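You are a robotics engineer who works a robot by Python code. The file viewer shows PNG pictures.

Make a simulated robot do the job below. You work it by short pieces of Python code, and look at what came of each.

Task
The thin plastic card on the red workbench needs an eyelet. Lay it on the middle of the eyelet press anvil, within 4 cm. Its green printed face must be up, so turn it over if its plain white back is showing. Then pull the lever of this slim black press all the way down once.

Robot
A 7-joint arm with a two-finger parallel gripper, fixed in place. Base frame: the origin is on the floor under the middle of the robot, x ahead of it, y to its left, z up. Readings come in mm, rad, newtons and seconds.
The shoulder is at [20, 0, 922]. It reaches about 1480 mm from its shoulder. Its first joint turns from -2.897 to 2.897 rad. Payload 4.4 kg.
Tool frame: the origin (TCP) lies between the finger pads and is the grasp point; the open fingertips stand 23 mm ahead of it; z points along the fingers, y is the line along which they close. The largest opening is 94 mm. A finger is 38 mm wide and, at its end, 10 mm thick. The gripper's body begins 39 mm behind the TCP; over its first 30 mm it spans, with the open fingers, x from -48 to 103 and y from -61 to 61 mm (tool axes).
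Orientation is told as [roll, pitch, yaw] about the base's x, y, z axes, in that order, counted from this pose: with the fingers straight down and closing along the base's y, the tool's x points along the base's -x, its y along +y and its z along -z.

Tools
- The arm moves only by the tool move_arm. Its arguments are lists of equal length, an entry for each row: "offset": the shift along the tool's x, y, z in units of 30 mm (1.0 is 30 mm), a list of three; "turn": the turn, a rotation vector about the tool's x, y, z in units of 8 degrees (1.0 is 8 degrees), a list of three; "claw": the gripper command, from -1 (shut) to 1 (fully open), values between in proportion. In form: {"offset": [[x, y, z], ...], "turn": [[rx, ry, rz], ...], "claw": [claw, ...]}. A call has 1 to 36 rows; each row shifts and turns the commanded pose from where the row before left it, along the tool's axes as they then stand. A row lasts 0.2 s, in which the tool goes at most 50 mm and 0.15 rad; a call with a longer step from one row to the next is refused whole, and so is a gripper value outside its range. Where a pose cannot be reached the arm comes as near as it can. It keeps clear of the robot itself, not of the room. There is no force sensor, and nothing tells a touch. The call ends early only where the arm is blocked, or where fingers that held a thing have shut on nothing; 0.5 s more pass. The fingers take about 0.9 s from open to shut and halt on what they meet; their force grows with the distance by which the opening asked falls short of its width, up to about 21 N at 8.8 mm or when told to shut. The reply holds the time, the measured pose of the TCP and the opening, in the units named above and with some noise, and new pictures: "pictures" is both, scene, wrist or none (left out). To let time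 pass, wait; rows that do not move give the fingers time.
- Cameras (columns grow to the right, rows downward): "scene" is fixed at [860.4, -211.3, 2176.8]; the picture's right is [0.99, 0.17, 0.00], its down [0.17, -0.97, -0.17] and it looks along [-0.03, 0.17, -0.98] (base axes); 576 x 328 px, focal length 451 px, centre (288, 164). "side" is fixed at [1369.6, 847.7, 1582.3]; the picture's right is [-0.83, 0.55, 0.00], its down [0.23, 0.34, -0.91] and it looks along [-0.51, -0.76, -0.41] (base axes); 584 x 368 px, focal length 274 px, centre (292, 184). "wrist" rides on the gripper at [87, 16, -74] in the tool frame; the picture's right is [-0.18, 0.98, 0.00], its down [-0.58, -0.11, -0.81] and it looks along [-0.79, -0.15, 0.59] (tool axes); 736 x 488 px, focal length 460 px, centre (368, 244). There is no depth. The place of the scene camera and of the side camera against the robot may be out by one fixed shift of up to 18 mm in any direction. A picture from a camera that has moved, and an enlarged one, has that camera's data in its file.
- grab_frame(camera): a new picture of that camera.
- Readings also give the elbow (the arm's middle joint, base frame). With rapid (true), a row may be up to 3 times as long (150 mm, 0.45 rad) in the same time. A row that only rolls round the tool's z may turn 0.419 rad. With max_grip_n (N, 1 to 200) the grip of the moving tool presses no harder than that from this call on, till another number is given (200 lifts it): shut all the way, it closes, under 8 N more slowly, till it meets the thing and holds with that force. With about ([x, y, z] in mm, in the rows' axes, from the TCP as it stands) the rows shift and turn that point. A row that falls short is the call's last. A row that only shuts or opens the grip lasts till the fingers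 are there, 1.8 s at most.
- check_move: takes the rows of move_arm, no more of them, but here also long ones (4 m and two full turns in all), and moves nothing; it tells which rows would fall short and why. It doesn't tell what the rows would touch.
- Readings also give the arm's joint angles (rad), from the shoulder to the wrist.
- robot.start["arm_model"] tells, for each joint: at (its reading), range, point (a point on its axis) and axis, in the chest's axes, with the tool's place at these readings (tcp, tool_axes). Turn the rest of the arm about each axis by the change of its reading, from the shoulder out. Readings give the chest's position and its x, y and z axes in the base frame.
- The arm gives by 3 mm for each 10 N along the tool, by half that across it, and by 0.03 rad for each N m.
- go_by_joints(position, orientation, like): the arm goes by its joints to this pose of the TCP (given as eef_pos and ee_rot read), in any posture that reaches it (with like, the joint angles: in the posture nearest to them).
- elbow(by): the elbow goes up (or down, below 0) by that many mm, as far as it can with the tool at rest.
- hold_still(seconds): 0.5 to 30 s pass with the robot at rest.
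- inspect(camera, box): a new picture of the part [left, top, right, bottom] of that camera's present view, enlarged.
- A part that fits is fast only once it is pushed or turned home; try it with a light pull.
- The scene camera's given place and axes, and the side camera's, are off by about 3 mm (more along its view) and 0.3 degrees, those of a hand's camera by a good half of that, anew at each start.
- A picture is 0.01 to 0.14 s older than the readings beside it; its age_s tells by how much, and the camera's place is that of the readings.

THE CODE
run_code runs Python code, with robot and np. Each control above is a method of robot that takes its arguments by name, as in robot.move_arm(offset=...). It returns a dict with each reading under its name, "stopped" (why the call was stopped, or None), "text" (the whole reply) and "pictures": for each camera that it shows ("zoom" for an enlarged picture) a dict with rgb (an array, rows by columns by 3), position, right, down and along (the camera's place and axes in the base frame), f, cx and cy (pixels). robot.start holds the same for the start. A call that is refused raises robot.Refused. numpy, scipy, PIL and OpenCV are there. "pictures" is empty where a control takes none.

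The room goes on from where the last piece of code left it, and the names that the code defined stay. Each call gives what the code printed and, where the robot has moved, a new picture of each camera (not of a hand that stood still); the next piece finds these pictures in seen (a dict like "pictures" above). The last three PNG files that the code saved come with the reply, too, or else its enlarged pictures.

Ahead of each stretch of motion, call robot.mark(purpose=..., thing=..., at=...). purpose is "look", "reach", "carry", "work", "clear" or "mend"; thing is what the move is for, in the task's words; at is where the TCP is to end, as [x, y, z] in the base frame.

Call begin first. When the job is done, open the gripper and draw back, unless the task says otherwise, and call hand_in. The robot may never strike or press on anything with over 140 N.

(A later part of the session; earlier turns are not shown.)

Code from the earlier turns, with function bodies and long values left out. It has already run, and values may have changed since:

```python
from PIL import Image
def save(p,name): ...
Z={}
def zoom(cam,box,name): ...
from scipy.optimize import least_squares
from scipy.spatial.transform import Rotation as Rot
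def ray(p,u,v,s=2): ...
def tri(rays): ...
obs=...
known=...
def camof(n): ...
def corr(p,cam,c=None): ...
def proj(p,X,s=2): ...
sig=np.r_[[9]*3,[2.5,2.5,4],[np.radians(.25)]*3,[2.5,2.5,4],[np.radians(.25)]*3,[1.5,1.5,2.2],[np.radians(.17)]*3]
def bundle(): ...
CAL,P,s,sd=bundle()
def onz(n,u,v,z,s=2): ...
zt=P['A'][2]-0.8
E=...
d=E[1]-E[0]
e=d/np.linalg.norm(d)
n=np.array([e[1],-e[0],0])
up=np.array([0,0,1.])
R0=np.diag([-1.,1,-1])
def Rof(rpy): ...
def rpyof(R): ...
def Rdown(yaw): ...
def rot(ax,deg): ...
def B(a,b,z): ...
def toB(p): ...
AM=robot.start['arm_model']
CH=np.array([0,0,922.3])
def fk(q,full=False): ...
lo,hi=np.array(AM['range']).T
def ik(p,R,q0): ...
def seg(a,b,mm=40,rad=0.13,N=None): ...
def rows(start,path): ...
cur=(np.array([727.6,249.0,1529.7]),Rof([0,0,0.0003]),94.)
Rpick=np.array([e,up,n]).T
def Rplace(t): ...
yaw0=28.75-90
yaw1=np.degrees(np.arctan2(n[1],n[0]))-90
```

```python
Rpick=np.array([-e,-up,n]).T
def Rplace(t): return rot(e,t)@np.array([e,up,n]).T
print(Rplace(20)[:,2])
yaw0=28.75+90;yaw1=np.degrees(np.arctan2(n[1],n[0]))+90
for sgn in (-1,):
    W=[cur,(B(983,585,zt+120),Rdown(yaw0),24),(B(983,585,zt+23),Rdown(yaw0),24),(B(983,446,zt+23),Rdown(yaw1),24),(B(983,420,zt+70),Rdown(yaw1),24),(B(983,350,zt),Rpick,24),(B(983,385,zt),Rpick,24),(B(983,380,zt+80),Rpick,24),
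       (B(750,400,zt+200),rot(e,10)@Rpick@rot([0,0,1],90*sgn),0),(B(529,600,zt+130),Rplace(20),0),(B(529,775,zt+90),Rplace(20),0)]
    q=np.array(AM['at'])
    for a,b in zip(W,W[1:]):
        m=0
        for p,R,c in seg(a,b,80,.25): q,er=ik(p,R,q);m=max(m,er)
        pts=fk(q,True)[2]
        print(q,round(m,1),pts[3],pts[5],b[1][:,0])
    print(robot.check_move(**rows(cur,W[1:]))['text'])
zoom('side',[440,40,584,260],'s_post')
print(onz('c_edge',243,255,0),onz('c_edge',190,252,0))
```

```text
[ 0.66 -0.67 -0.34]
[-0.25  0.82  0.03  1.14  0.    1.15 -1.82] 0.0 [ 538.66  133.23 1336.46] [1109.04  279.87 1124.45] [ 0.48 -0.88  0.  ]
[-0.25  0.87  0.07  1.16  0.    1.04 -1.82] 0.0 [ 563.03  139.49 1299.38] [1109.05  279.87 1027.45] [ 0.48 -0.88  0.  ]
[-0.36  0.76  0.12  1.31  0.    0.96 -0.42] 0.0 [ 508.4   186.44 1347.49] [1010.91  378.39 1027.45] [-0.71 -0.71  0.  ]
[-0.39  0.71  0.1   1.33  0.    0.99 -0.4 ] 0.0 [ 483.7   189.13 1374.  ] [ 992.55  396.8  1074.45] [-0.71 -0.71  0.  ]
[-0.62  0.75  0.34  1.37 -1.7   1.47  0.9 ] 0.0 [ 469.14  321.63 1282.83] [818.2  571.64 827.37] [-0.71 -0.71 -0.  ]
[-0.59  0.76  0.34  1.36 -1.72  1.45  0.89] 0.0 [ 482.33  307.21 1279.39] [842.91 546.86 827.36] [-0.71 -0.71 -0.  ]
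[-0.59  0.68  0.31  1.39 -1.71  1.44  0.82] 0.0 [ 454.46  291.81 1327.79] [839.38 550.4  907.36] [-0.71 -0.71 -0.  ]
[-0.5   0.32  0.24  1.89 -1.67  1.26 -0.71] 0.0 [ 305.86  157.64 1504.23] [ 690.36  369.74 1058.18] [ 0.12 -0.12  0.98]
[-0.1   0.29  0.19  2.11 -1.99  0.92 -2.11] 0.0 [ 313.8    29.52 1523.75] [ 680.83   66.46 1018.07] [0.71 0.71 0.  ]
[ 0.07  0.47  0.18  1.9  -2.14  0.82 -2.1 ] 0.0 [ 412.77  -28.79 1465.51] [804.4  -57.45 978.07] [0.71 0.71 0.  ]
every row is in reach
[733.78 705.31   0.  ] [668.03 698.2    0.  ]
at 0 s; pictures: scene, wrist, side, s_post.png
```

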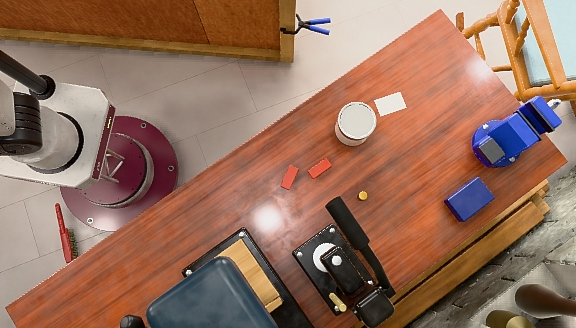

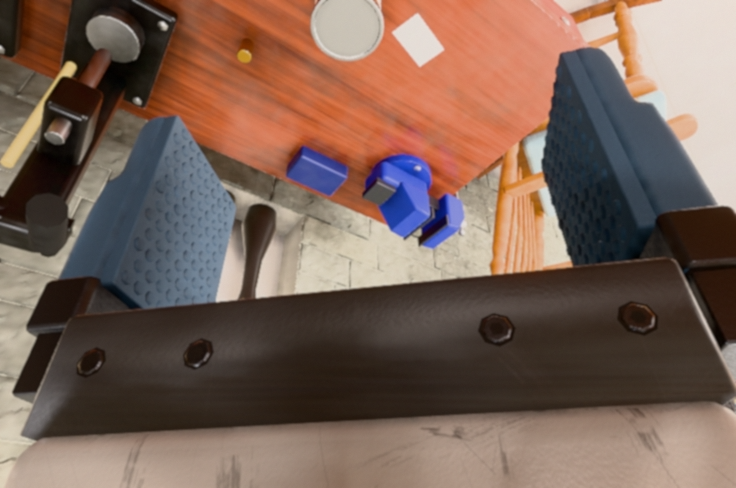

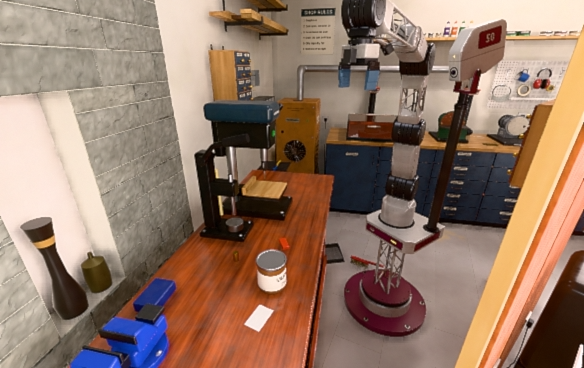

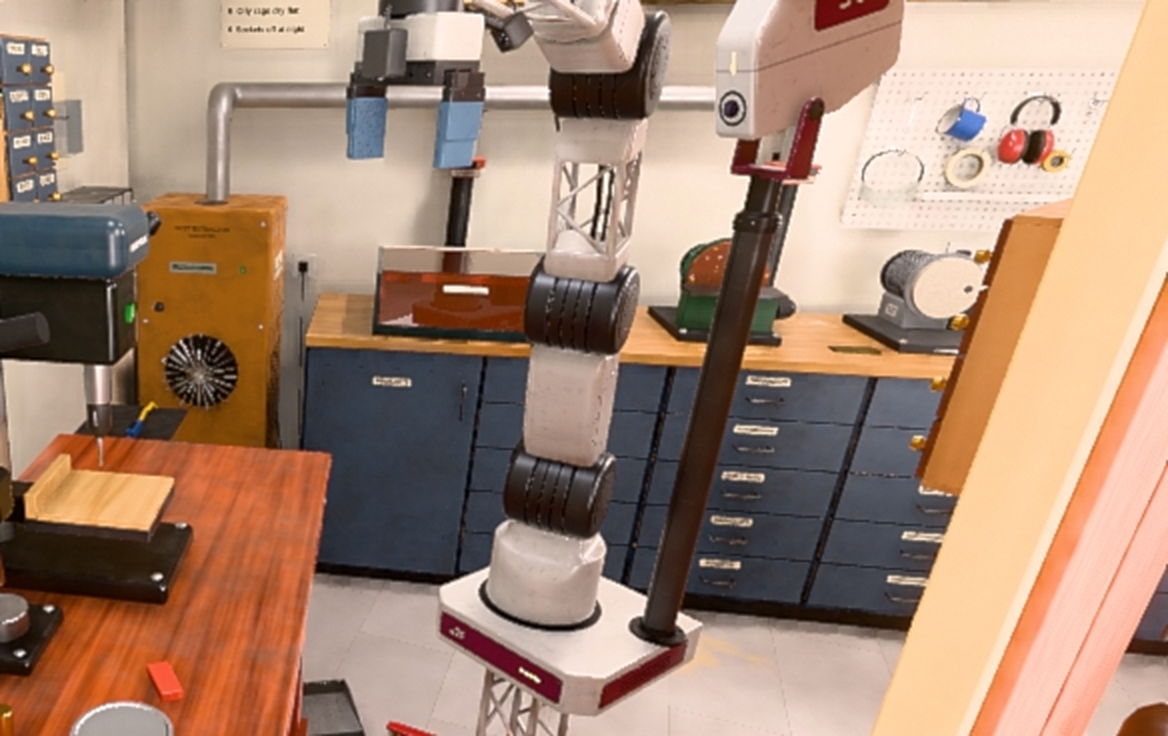

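```python
def ss(t,a=0,b=1):
    t=np.clip((t-a)/(b-a),0,1);return t*t*(3-2*t)
def sample(f,mm=42,rad=0.135,e0=2,e1=3,M=400):
    ts=np.linspace(0,1,M);S=[f(t) for t in ts]
    c=np.r_[0,np.cumsum([max(np.linalg.norm(b[0]-a[0])/mm,Rot.from_matrix(a[1].T@b[1]).magnitude()/rad,1e-9) for a,b in zip(S,S[1:])])]
    for N in range(1,200):
        w=np.array([min(1,(k+1)/(e0+1),(N-k)/(e1+1)) for k in range(N)])
        if w.sum()>=c[-1]: break
    return [f(t) for t in np.interp(np.cumsum(w)/w.sum()*c[-1],c,ts)]
def bez(Ps,t):
    Ps=[np.asarray(p,float) for p in Ps]
    while len(Ps)>1: Ps=[a+(b-a)*t for a,b in zip(Ps,Ps[1:])]
    return Ps[0]
LOG=[]
def go(path,**kw):
    global cur,last
    r=robot.move_arm(**rows(cur,path),**kw);last=r
    cur=path[-1];LOG.append((cur,r))
    print(r['text']);print('stopped',r['stopped'],'cmdB',toB(cur[0]),'errB',toB(np.array(r['eef_pos'])-cur[0]),'rot err(deg, tool)',np.degrees(Rot.from_matrix(cur[1].T@Rof(r['ee_rot'])).as_rotvec()))
    return r
cc=(P['A']+P['B']+P['C']+P['D'])/4;la=(P['B']+P['C']-P['A']-P['D']);la[2]=0;la/=np.linalg.norm(la)
yaw0=np.degrees(np.arctan2(la[1],la[0]))+90
hov=cc+14*la+up*52;p0=cur[0]
path=sample(lambda t:(bez([p0,p0+(hov-p0)*[.6,.6,.25],hov+up*260,hov],t),Rdown(yaw0*min(1,t/0.86)),94+(28-94)*ss(t,0.1,.8)))
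print(len(path),hov,yaw0)
print(robot.check_move(**rows(cur,path))['text'])
robot.mark(purpose='reach',thing='thin plastic card',at=(cc+14*la+up*22).tolist())
r=go(path)
```

```text
22 [1108.83  279.67  880.52] 118.7292932169982
every row is in reach
time: 4.8
eef_pos: [1106.2, 281.6, 882.6]
ee_rot: [0.003, 0.0, 2.071]
opening: 27.6
joint angles: [-0.253, 0.82, 0.131, 1.11, -0.002, 1.084, -1.817]
elbow: [553.6, 138.5, 1308.7]
joints allow a turn about the tool's z of: [4.712, -1.047]
chest position: [0.4, -0.0, 922.9]
chest axes: [[1.0, 0.0, 0.0], [0.0, 1.0, 0.0], [0.0, 0.0, 1.0]]
stopped None cmdB [982.61 584.96 880.52] errB [-0.5  -3.22  2.08] rot err(deg, tool) [-0.17 -0.    0.07]
at 5 s; pictures: scene, wrist, side
```

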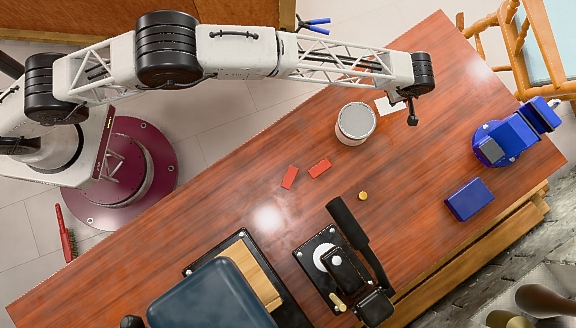

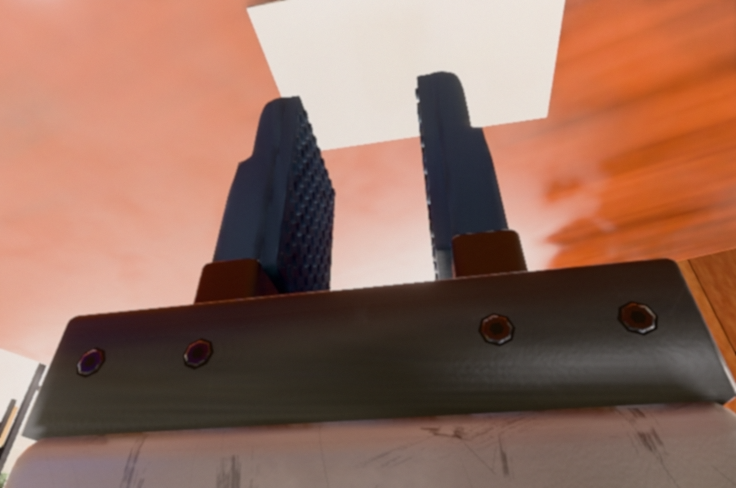

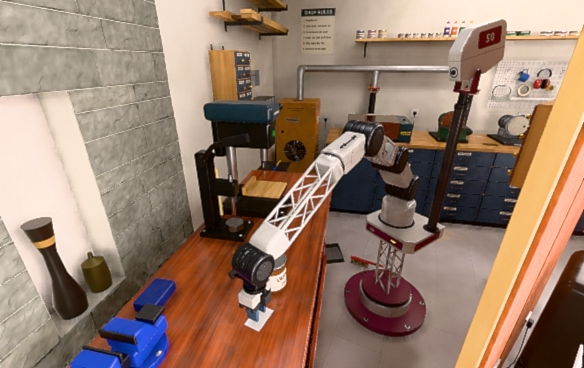

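```python
def grab(cam,name):
    r=robot.grab_frame(camera=cam);p=r['pictures'][cam];Z[name]=p
    im=Image.fromarray(p['rgb']); im=im.resize((im.width*2,im.height*2),Image.LANCZOS); im.save(name+'.png'); return r
r=grab('wrist','w_h1');print(r['text'],r.keys(),Z['w_h1']['position'],seen['wrist']['position'])
print(fk(np.array(last['joint angles']))[0])
zoom('side',[210,280,307,341],'s_h1')
zoom('scene',[350,70,446,125],'c_h1')
```

```text
taken dict_keys(['stopped', 'text', 'taken', 'pictures']) [1134.6  196.6  955.9] [1134.6  196.6  955.9]
[1108.1   281.01  881.74]
at 5 s; pictures: w_h1.png, s_h1.png, c_h1.png
```

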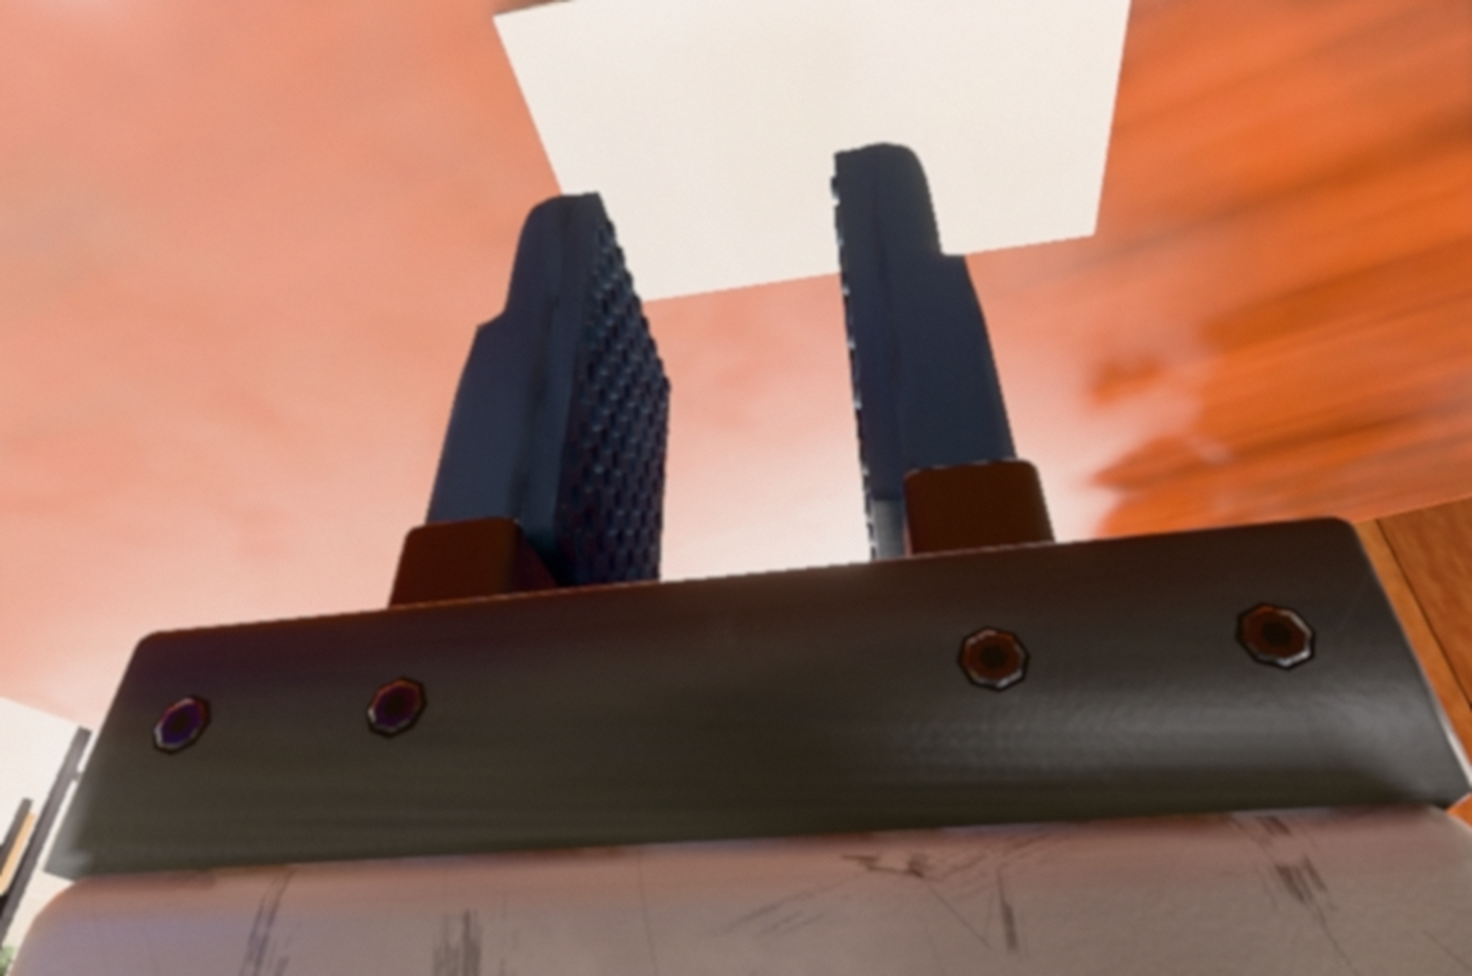

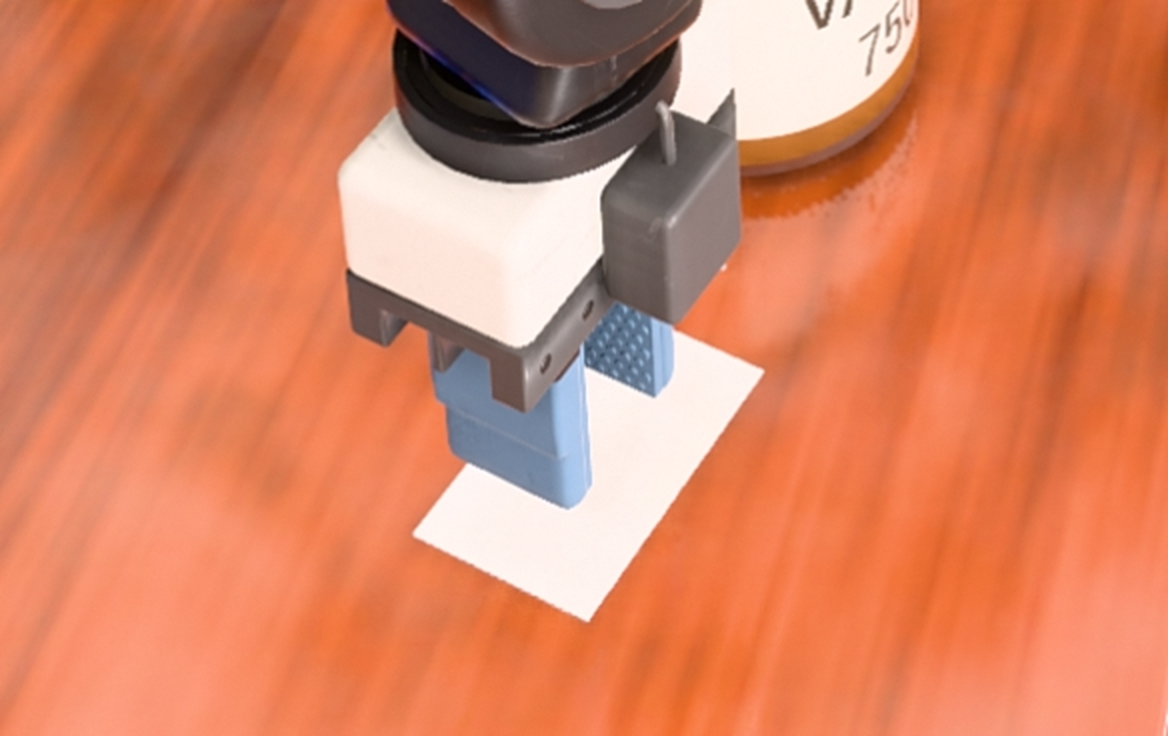

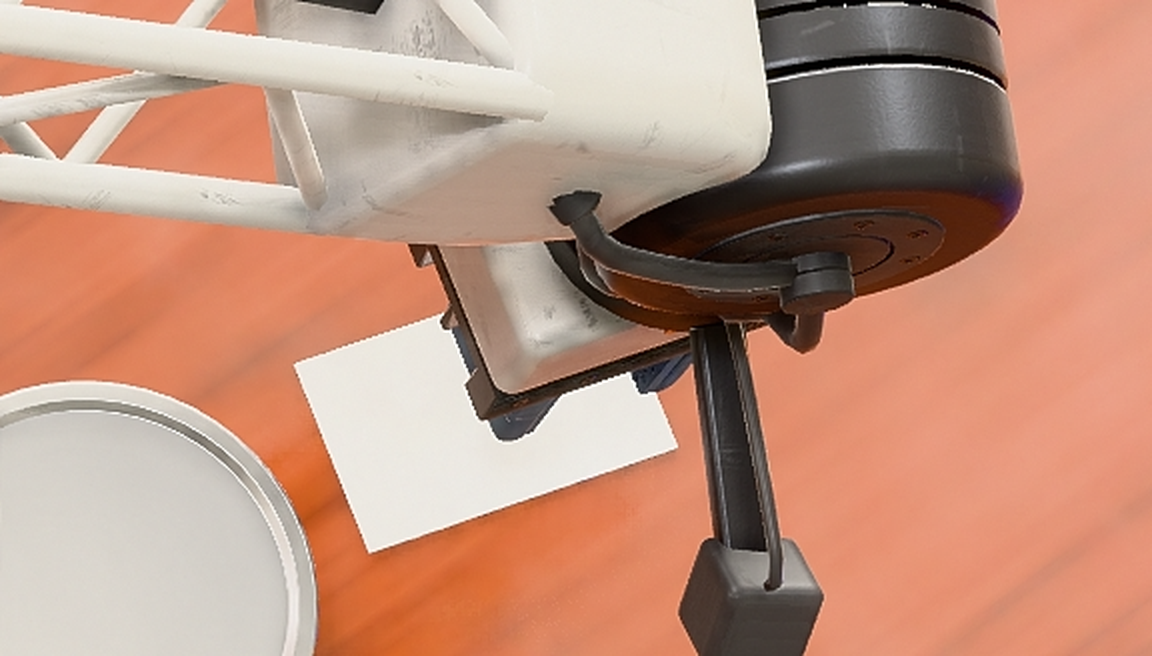

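```python
obs['C'].append(('w_h1',494,17));obs['A'].append(('w_h1',1096,234))
pm=np.array(last['eef_pos']);Rm=Rof(last['ee_rot'])
T=lambda v:pm+Rm@np.array(v,float)
for v in ([19,-13.8,23],[19,13.8,23],[-19,-13.8,23]): print(proj(Z['w_h1'],T(v)),proj(corr(Z['w_h1'],'wrist'),T(v)))
print(proj(corr(Z['s_h1'],'side'),T([-19,13.8,23])))
known+= [('s_h1',655,397,T([-18,13.8,23]))]
CAL,P,s,sd=bundle()
print(CAL[:3],CAL/sig,s.cost,sd[21:24])
for k in P: print(k,P[k],toB(P[k]))
for z in (824,826,828,830,832):
    a,c_,ad,cb,ab=[onz('w_h1',u,v,z) for u,v in ((1096,234),(494,17),(1130,0),(562,193),(645,301))]
    print(z,a,c_,np.linalg.norm(a-c_),(cb-a)@la,np.cross(ab-c_,la)[2])
print(np.linalg.norm(P['A']-P['C']),np.linalg.norm(P['B']-P['D']))
```

```text
[603.69 219.13] [605.88 214.68]
[821.4 184.8] [824.23 180.44]
[674.62 413.57] [676.19 410.52]
[660.61 394.65]
[-11.1    6.2   -4.15] [-1.23  0.69 -0.46 -0.1  -0.3  -0.15  0.17  0.82  0.88  0.13  0.18  0.42 -0.06  0.09 -0.24 -0.61  0.45  0.28  0.41 -0.14 -0.59] 7.082305297107214 [0.76 0.79 1.33]
A [1045.08  274.39  827.75] [933.75 543.68 827.75]
B [1120.66  315.87  827.97] [1016.55  567.69  827.97]
C [1146.91  268.43  828.21] [1001.64  619.81  828.21]
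D [1071.25  227.03  828.28] [918.84 595.7  828.28]
bFR [ 973.03 -145.64  857.67] [586.13 790.22 857.67]
bFL [ 890.79 -228.42  857.19] [469.44 790.76 857.19]
bBR [1100.93 -272.51  858.67] [587.1  970.37 858.67]
ramtop [ 967.45 -222.16 1126.85] [ 528.15  840.46 1126.85]
hend [ 922.83 -110.37 1308.16] [ 575.49  729.8  1308.16]
brass [1045.65  -30.72  865.75] [718.7  760.13 865.75]
cantop [987.79 168.16 938.5 ] [818.17 578.45 938.5 ]
824 [1042.43  276.5   824.  ] [1147.35  270.84  824.  ] 105.06556806598857 89.56319051775813 -55.79170444724363
826 [1043.84  275.3   826.  ] [1147.16  269.73  826.  ] 103.47464292674519 88.20700567082478 -54.94689461277332
828 [1045.24  274.11  828.  ] [1146.98  268.63  828.  ] 101.88371778750182 86.85082082389145 -54.10208477830305
830 [1046.65  272.92  830.  ] [1146.79  267.52  830.  ] 100.29279264825844 85.49463597695792 -53.2572749438328
832 [1048.05  271.73  832.  ] [1146.61  266.41  832.  ] 98.70186750901506 84.13845113002456 -52.41246510936253
102.00494869104746 101.6502301034372
at 5 s; pictures: none, as the robot has not moved
```

```python
cc=(P['A']+P['B']+P['C']+P['D'])/4
tgt=cc+14*la;tgt[2]=849.5
p0,Rc,c=cur
r=go([(p0+(tgt-p0)*f,Rc,c) for f in (.35,.65,.83,.93,1)])
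grab('wrist','w_h2');zoom('side',[210,280,307,341],'s_h2');
```

```text
time: 6.0
eef_pos: [1108.4, 279.3, 853.5]
ee_rot: [0.0, -0.001, 2.071]
opening: 27.7
joint angles: [-0.251, 0.833, 0.145, 1.112, -0.002, 1.051, -1.82]
elbow: [558.6, 141.3, 1297.6]
joints allow a turn about the tool's z of: [4.712, -1.047]
chest position: [0.4, -0.0, 922.9]
chest axes: [[1.0, 0.0, 0.0], [0.0, 1.0, 0.0], [0.0, 0.0, 1.0]]
stopped None cmdB [981.14 585.62 849.5 ] errB [ 0.91 -0.7   4.  ] rot err(deg, tool) [ 0.   -0.06  0.07]
at 6 s; pictures: scene, wrist, side, w_h2.png, s_h2.png
```

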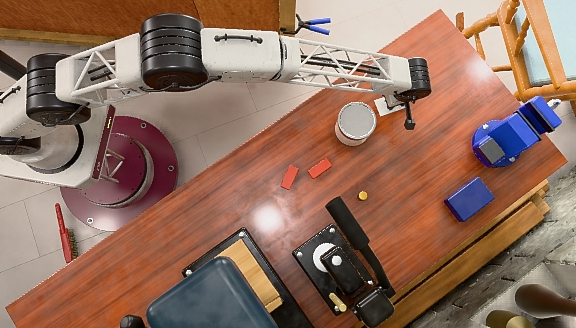

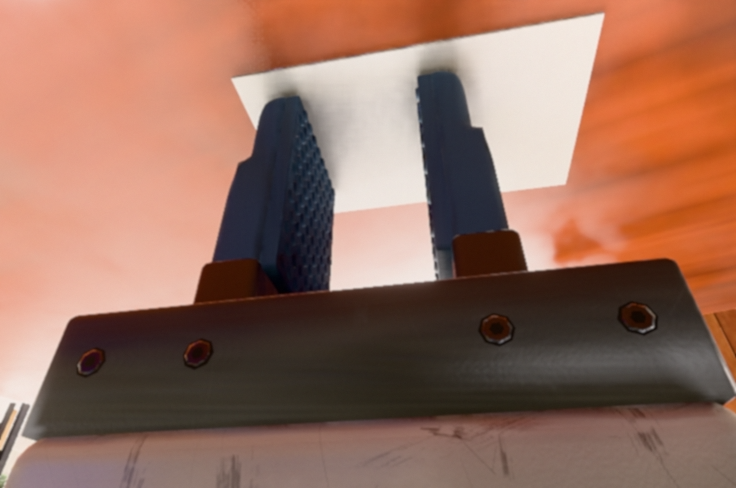

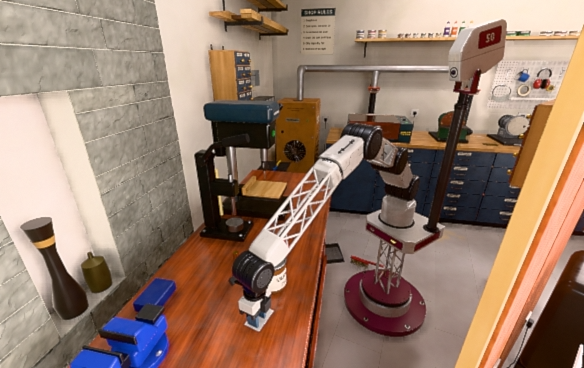

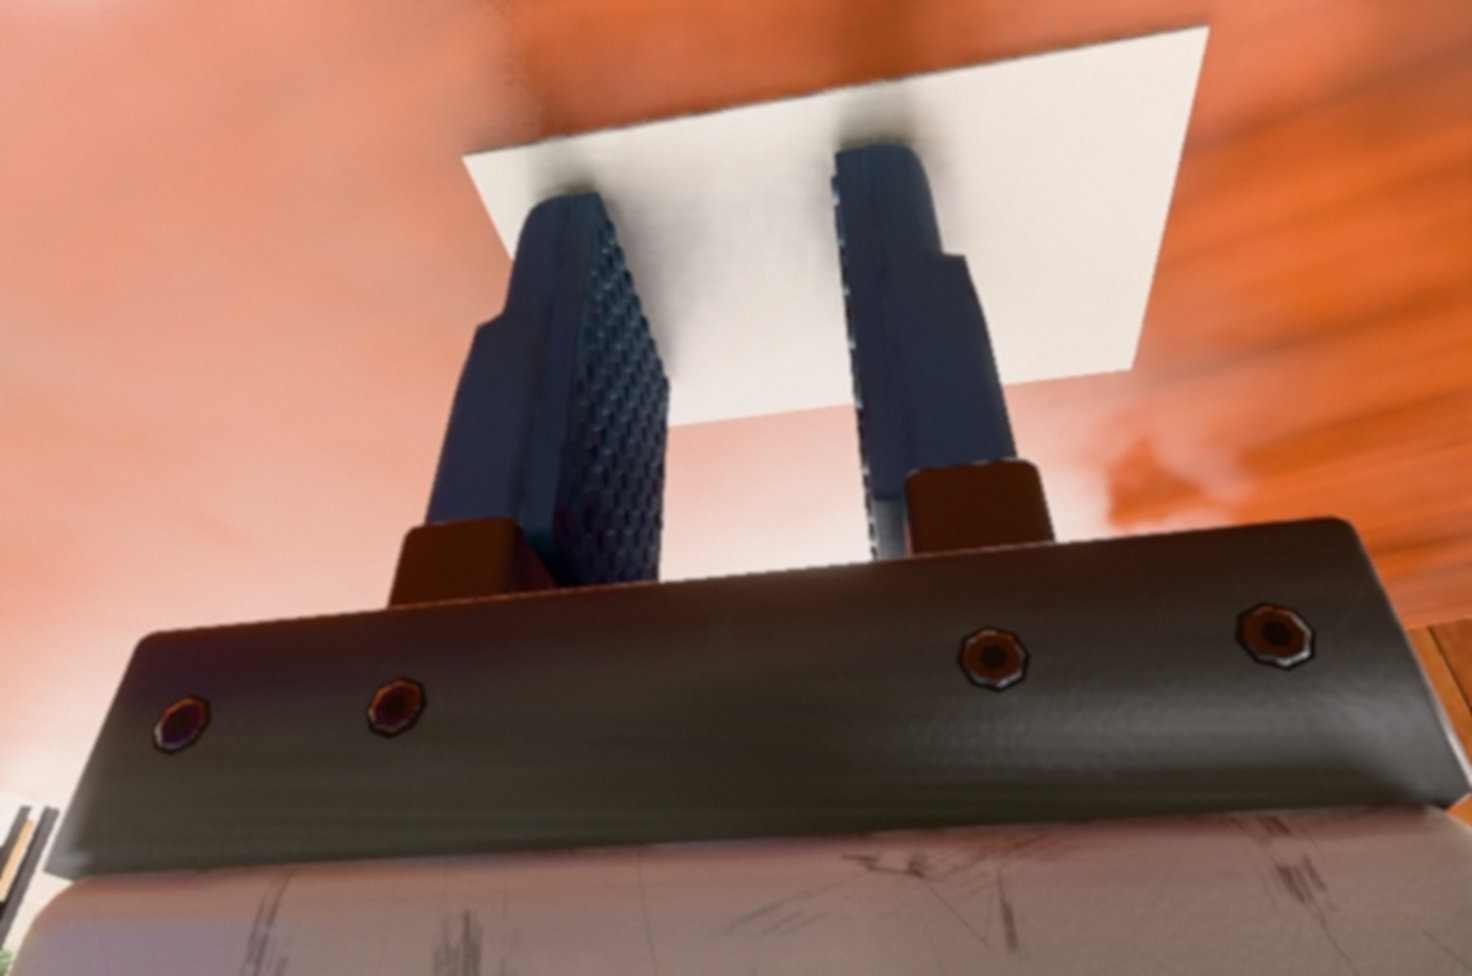

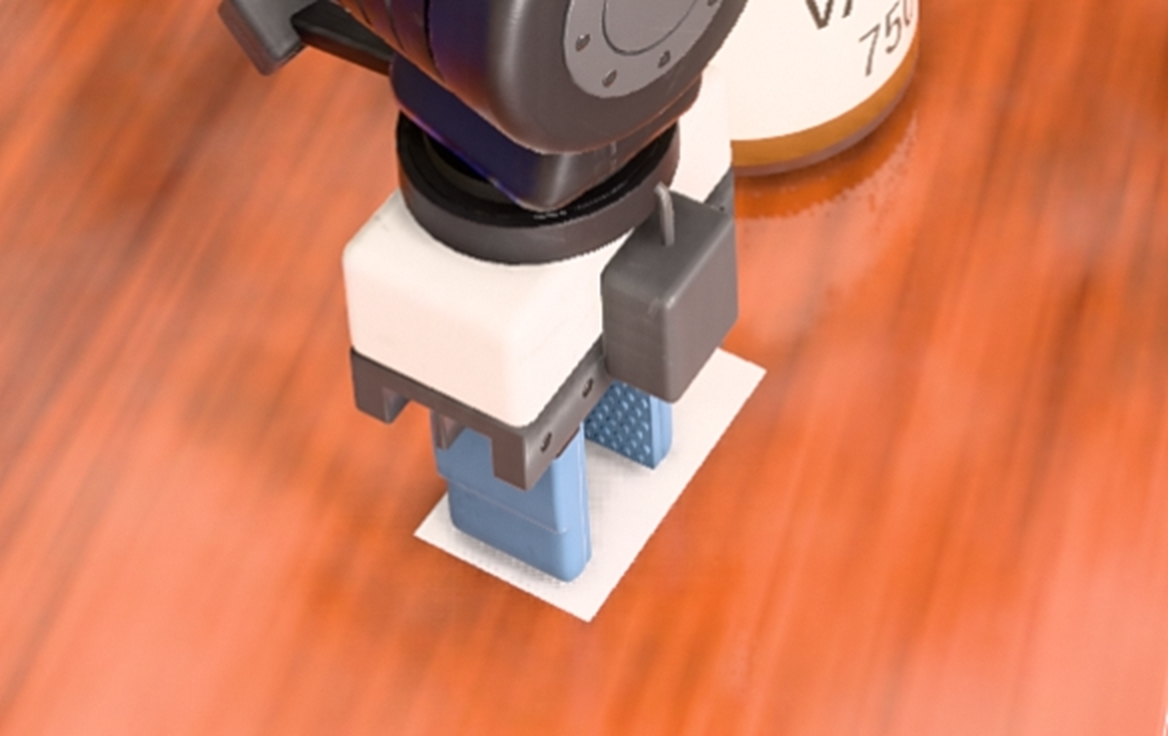

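```python
obs['C'].append(('w_h2',463,156));obs['A'].append(('w_h2',1133,369));obs['D'].append(('w_h2',1208,27))
zfix={k:830.5 for k in 'ABCD'}
def bundle():
    keys=list(obs)
    x0=np.r_[CAL,np.concatenate([tri([ray(Z[n],u,v) for n,u,v in obs[k]])[0] for k in keys])]
    def res(x):
        c=x[:21];r=list(c/sig)
        def one(n,u,v,X,s):
            p=corr(Z[n],camof(n),c);z=(X-p['position'])@p['along']
            return list((proj(p,X)-[u,v])/2/p['f']*z/s)
        for i,k in enumerate(keys):
            X=x[21+3*i:24+3*i]
            for n,u,v in obs[k]: r+=one(n,u,v,X,0.5 if len(k)==1 else 1.0)
            if k in zfix: r.append((X[2]-zfix[k])/0.6)
        for n,u,v,X in known: r+=one(n,u,v,np.array(X),1.5)
        return np.array(r)
    s=least_squares(res,x0,x_scale='jac')
    cov=np.linalg.inv(s.jac.T@s.jac);sd=np.sqrt(np.diag(cov))
    return s.x[:21],{k:s.x[21+3*i:24+3*i] for i,k in enumerate(keys)},s,sd
CAL,P,s,sd=bundle();zt=829.7
print(CAL[:3],CAL/sig,s.cost,sd[21:24])
for k in P: print(k,P[k],toB(P[k]))
E=np.array([onz('c_edge',0,613,zt),onz('c_edge',843,36,zt),onz('c_card',0,164,zt),onz('c_card',238,0,zt),onz('s_card',1033,735,zt),onz('s_card',1147,0,zt)]);print(toB(E))
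p0=cur[0];pe=B(1005,449,850.0)
def slide(t): return (bez([p0,B(1005,520,850),pe],t),Rdown(yaw0+(yaw1-yaw0)*ss(t,0.15,1.0)),28.)
for t in np.linspace(0,1,11):
    p,R,_=slide(t);cam=p+R@np.array([100,18,-84]);print(round(t,1),np.linalg.norm((cam-P['cantop'])[:2])-55-25)
```

```text
[-11.26   6.41  -5.05] [-1.25  0.71 -0.56 -0.01 -0.33 -0.07  0.35  0.99  0.78  0.17  0.13  0.54  0.25 -0.01 -0.15 -0.41  0.74  0.1  -0.01  0.09 -0.62] 22.109440658361617 [0.73 0.8  0.41]
A [1045.42  274.88  830.17] [934.34 543.58 830.17]
B [1120.83  316.47  830.42] [1017.1   567.38  830.42]
C [1146.93  268.95  830.5 ] [1002.02  619.46  830.5 ]
D [1071.65  228.07  830.66] [919.86 595.25 830.66]
bFR [ 973.55 -144.18  860.14] [587.53 789.55 860.14]
bFL [ 891.54 -226.74  859.79] [471.16 790.11 859.79]
bBR [1101.15 -270.64  861.34] [588.58 969.2  861.34]
ramtop [ 967.84 -220.77 1128.48] [ 529.4   839.75 1128.48]
hend [ 923.17 -109.45 1309.21] [ 576.38  729.38 1309.21]
brass [1046.   -29.5  868.1] [719.8  759.51 868.1 ]
cantop [988.23 168.92 940.34] [819.02 578.22 940.34]
[[ 493.01  420.83  829.7 ]
 [1295.33  420.76  829.7 ]
 [ 853.88  419.23  829.7 ]
 [ 931.99  418.97  829.7 ]
 [1034.03  420.53  829.7 ]
 [ 792.72  422.79  829.7 ]]
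0.0 72.84451168577397
0.1 68.39863477233342
0.2 63.388527569145054
0.3 51.03263341261365
0.4 33.64604455131139
0.5 18.198917679080168
0.6 14.818734226652808
0.7 28.063029467373667
0.8 50.84511712552768
0.9 73.74623959268683
1.0 90.49210986764422
at 6 s; pictures: none, as the robot has not moved
```

```python
pe=B(1010,448,850.0)
def slide(t): return (bez([p0,B(1020,515,850),pe],t),Rdown(yaw0+(yaw1-yaw0)*ss(t,0.2,1.0)),28.)
print(min(np.linalg.norm((slide(t)[0]+slide(t)[1]@np.array([100,18,-84])-P['cantop'])[:2])-80 for t in np.linspace(0,1,41)))
path=sample(slide,mm=13,rad=0.10);print(len(path))
robot.mark(purpose='work',thing='thin plastic card',at=pe.tolist())
r=go(path)
grab('wrist','w_h3');zoom('side',[265,295,362,356],'s_h3');zoom('scene',[325,35,421,90],'c_h3');
```

```text
24.888055042509507
19
time: 10.1
eef_pos: [1031.4, 395.5, 853.3]
ee_rot: [-0.003, 0.0, 0.783]
opening: 27.5
joint angles: [-0.374, 0.791, 0.117, 1.239, -0.002, 0.993, -0.412]
elbow: [518.6, 196.0, 1329.8]
joints allow a turn about the tool's z of: [3.316, -2.443]
chest position: [0.4, -0.0, 922.9]
chest axes: [[1.0, -0.0001, 0.0001], [0.0001, 1.0, 0.0], [-0.0001, 0.0, 1.0]]
stopped None cmdB [1010.  448.  850.] errB [-0.42  0.27  3.3 ] rot err(deg, tool) [0.17 0.   0.06]
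at 10 s; pictures: scene, wrist, side, w_h3.png, s_h3.png, c_h3.png
```

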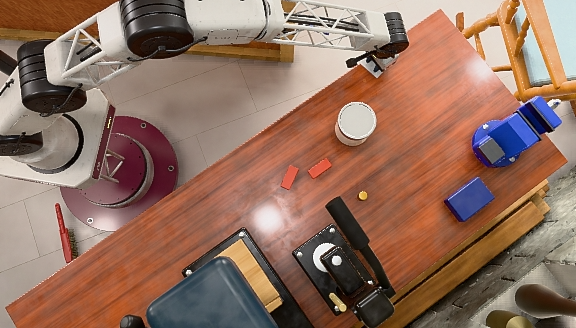

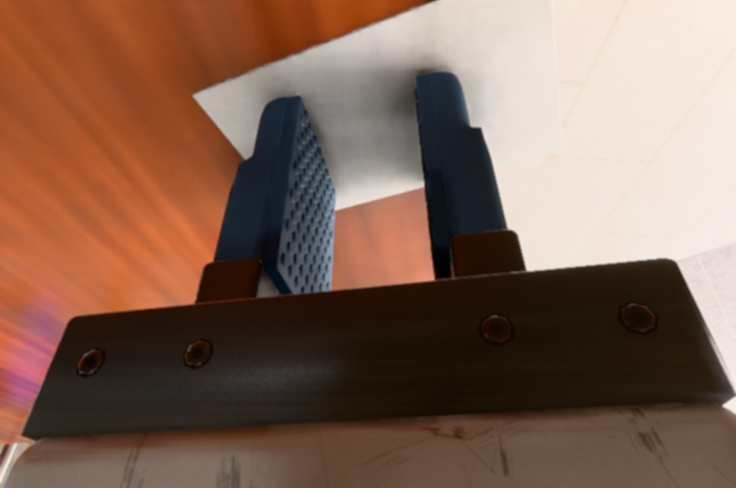

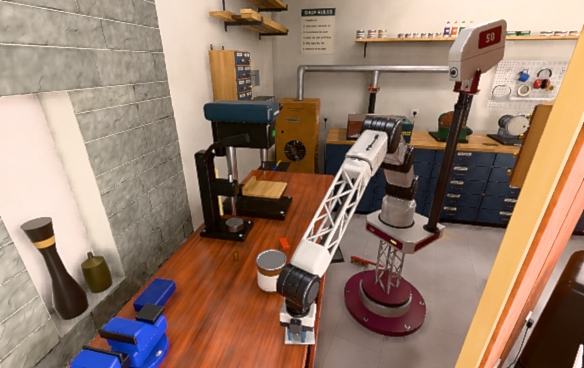

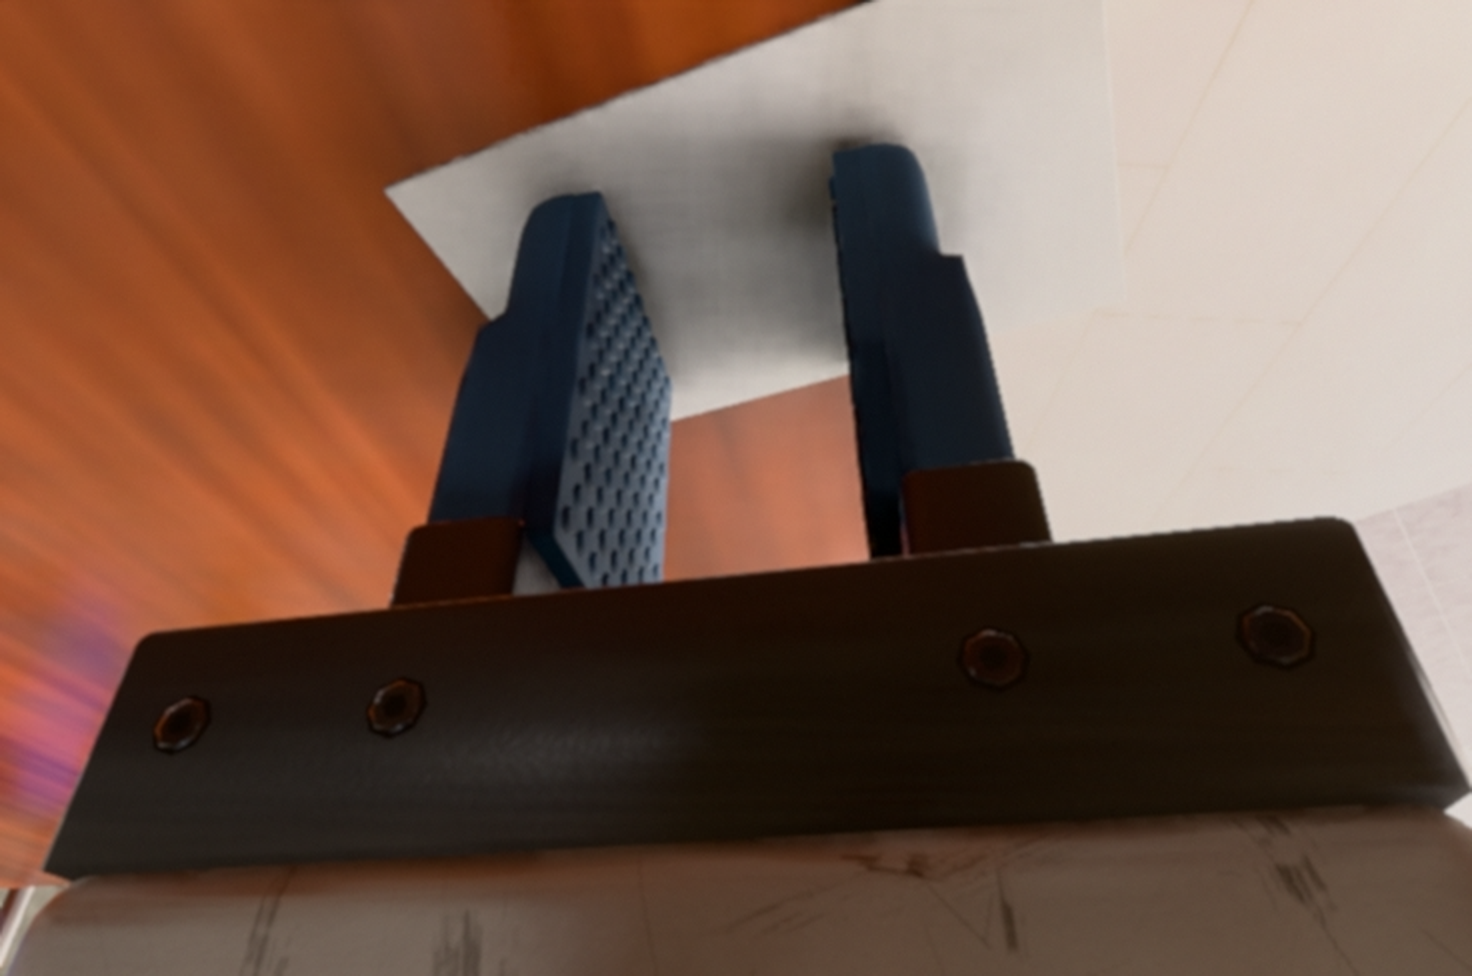

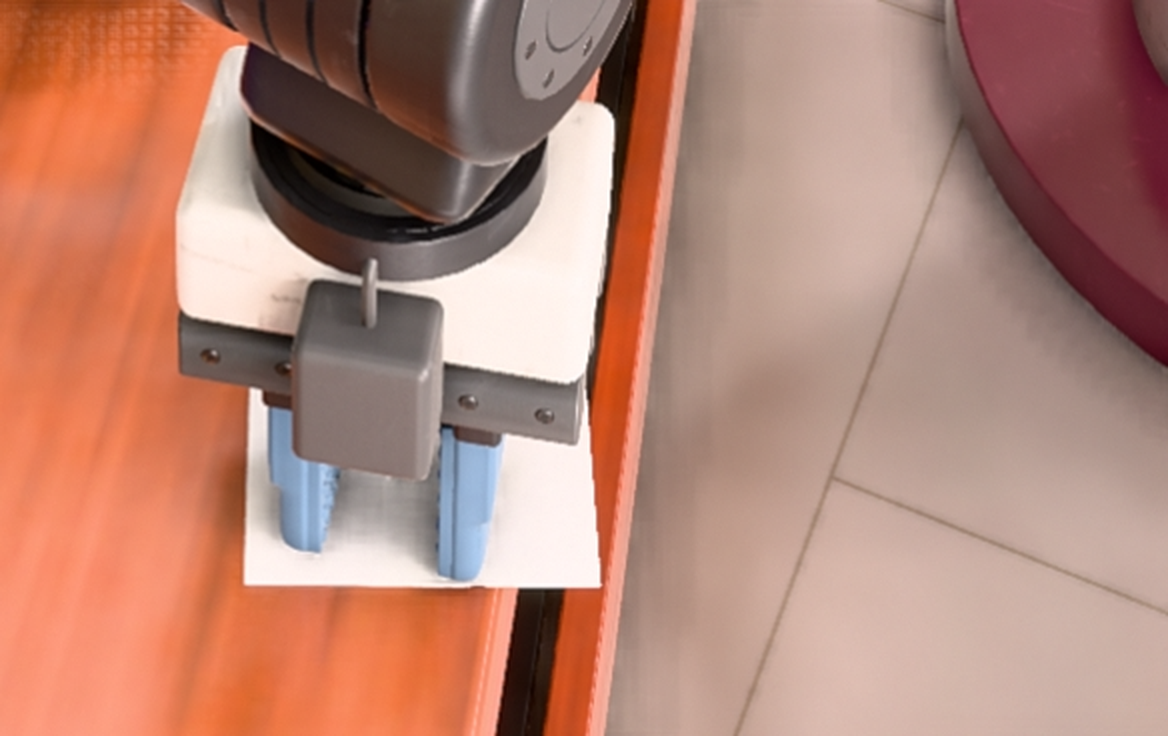

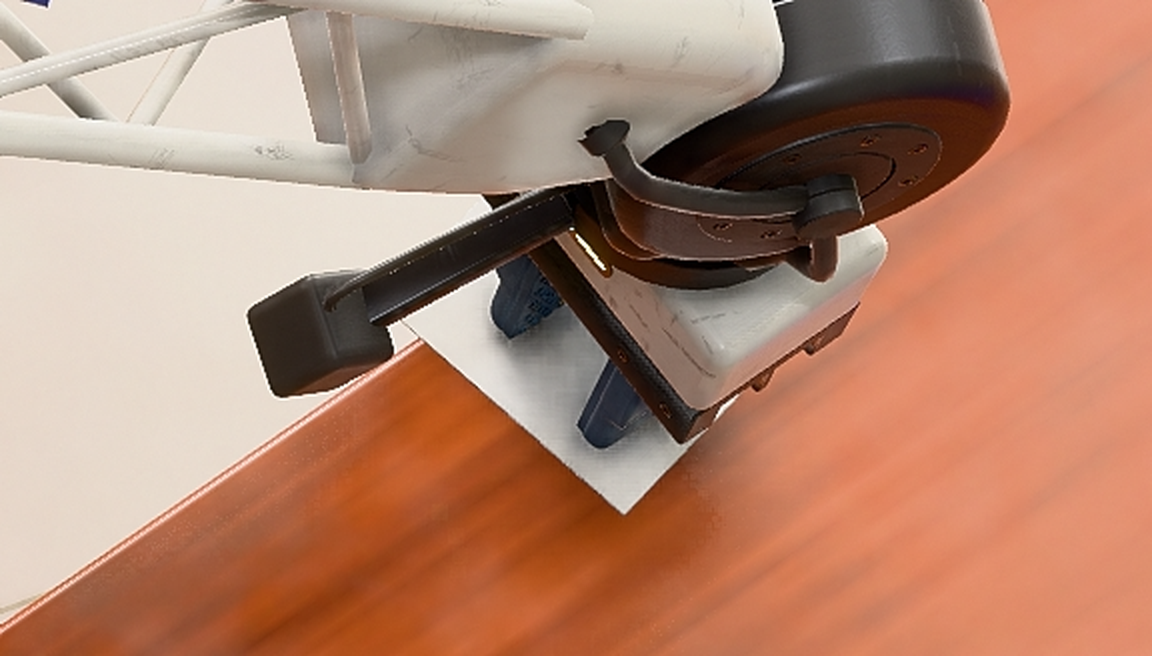

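```python
for nm,u,v in (('w_h3',385,190),('w_h3',1123,303),('w_h3',1102,0),('w_h3',872,0),('s_h3',244,585),('s_h3',601,587),('s_h3',497,590),('s_h3',476,735),('c_h3',625,514),('c_h3',417,338),('c_h3',0,622)):
    print(nm,u,v,toB(onz(nm,u,v,830.3)))
```

```text
w_h3 385 190 [986.08 490.24 830.3 ]
w_h3 1123 303 [1022.21  396.6   830.3 ]
w_h3 1102 0 [977.93 405.13 830.3 ]
w_h3 872 0 [973.6  428.77 830.3 ]
s_h3 244 585 [1038.85  480.08  830.3 ]
s_h3 601 587 [1022.23  395.61  830.3 ]
s_h3 497 590 [1027.98  420.07  830.3 ]
s_h3 476 735 [1064.22  419.41  830.3 ]
c_h3 625 514 [985.97 490.33 830.3 ]
c_h3 417 338 [970.81 419.62 830.3 ]
c_h3 0 622 [834.36 419.33 830.3 ]
at 10 s; pictures: none, as the robot has not moved
```

```python
pe=B(1010,437,849.7)
robot.mark(purpose='work',thing='thin plastic card',at=pe.tolist())
r=go(seg(cur,(pe,Rdown(yaw1-12),28.),N=4))
grab('wrist','w_h4');zoom('side',[265,295,362,356],'s_h4');zoom('scene',[325,35,421,90],'c_h4');
```

```text
time: 11.3
eef_pos: [1024.9, 406.1, 854.6]
ee_rot: [-0.005, -0.001, 0.58]
opening: 27.5
joint angles: [-0.384, 0.782, 0.122, 1.248, -0.005, 0.988, -0.192]
elbow: [514.4, 200.1, 1334.5]
joints allow a turn about the tool's z of: [3.142, -2.793]
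chest position: [0.3, -0.1, 922.9]
chest axes: [[1.0, -0.0001, 0.0001], [0.0001, 1.0, 0.0001], [-0.0001, -0.0001, 1.0]]
stopped None cmdB [1010.   437.   849.7] errB [ 2.47 -0.82  4.9 ] rot err(deg, tool) [ 0.29 -0.06 -0.31]
at 11 s; pictures: scene, wrist, side, w_h4.png, s_h4.png, c_h4.png
```

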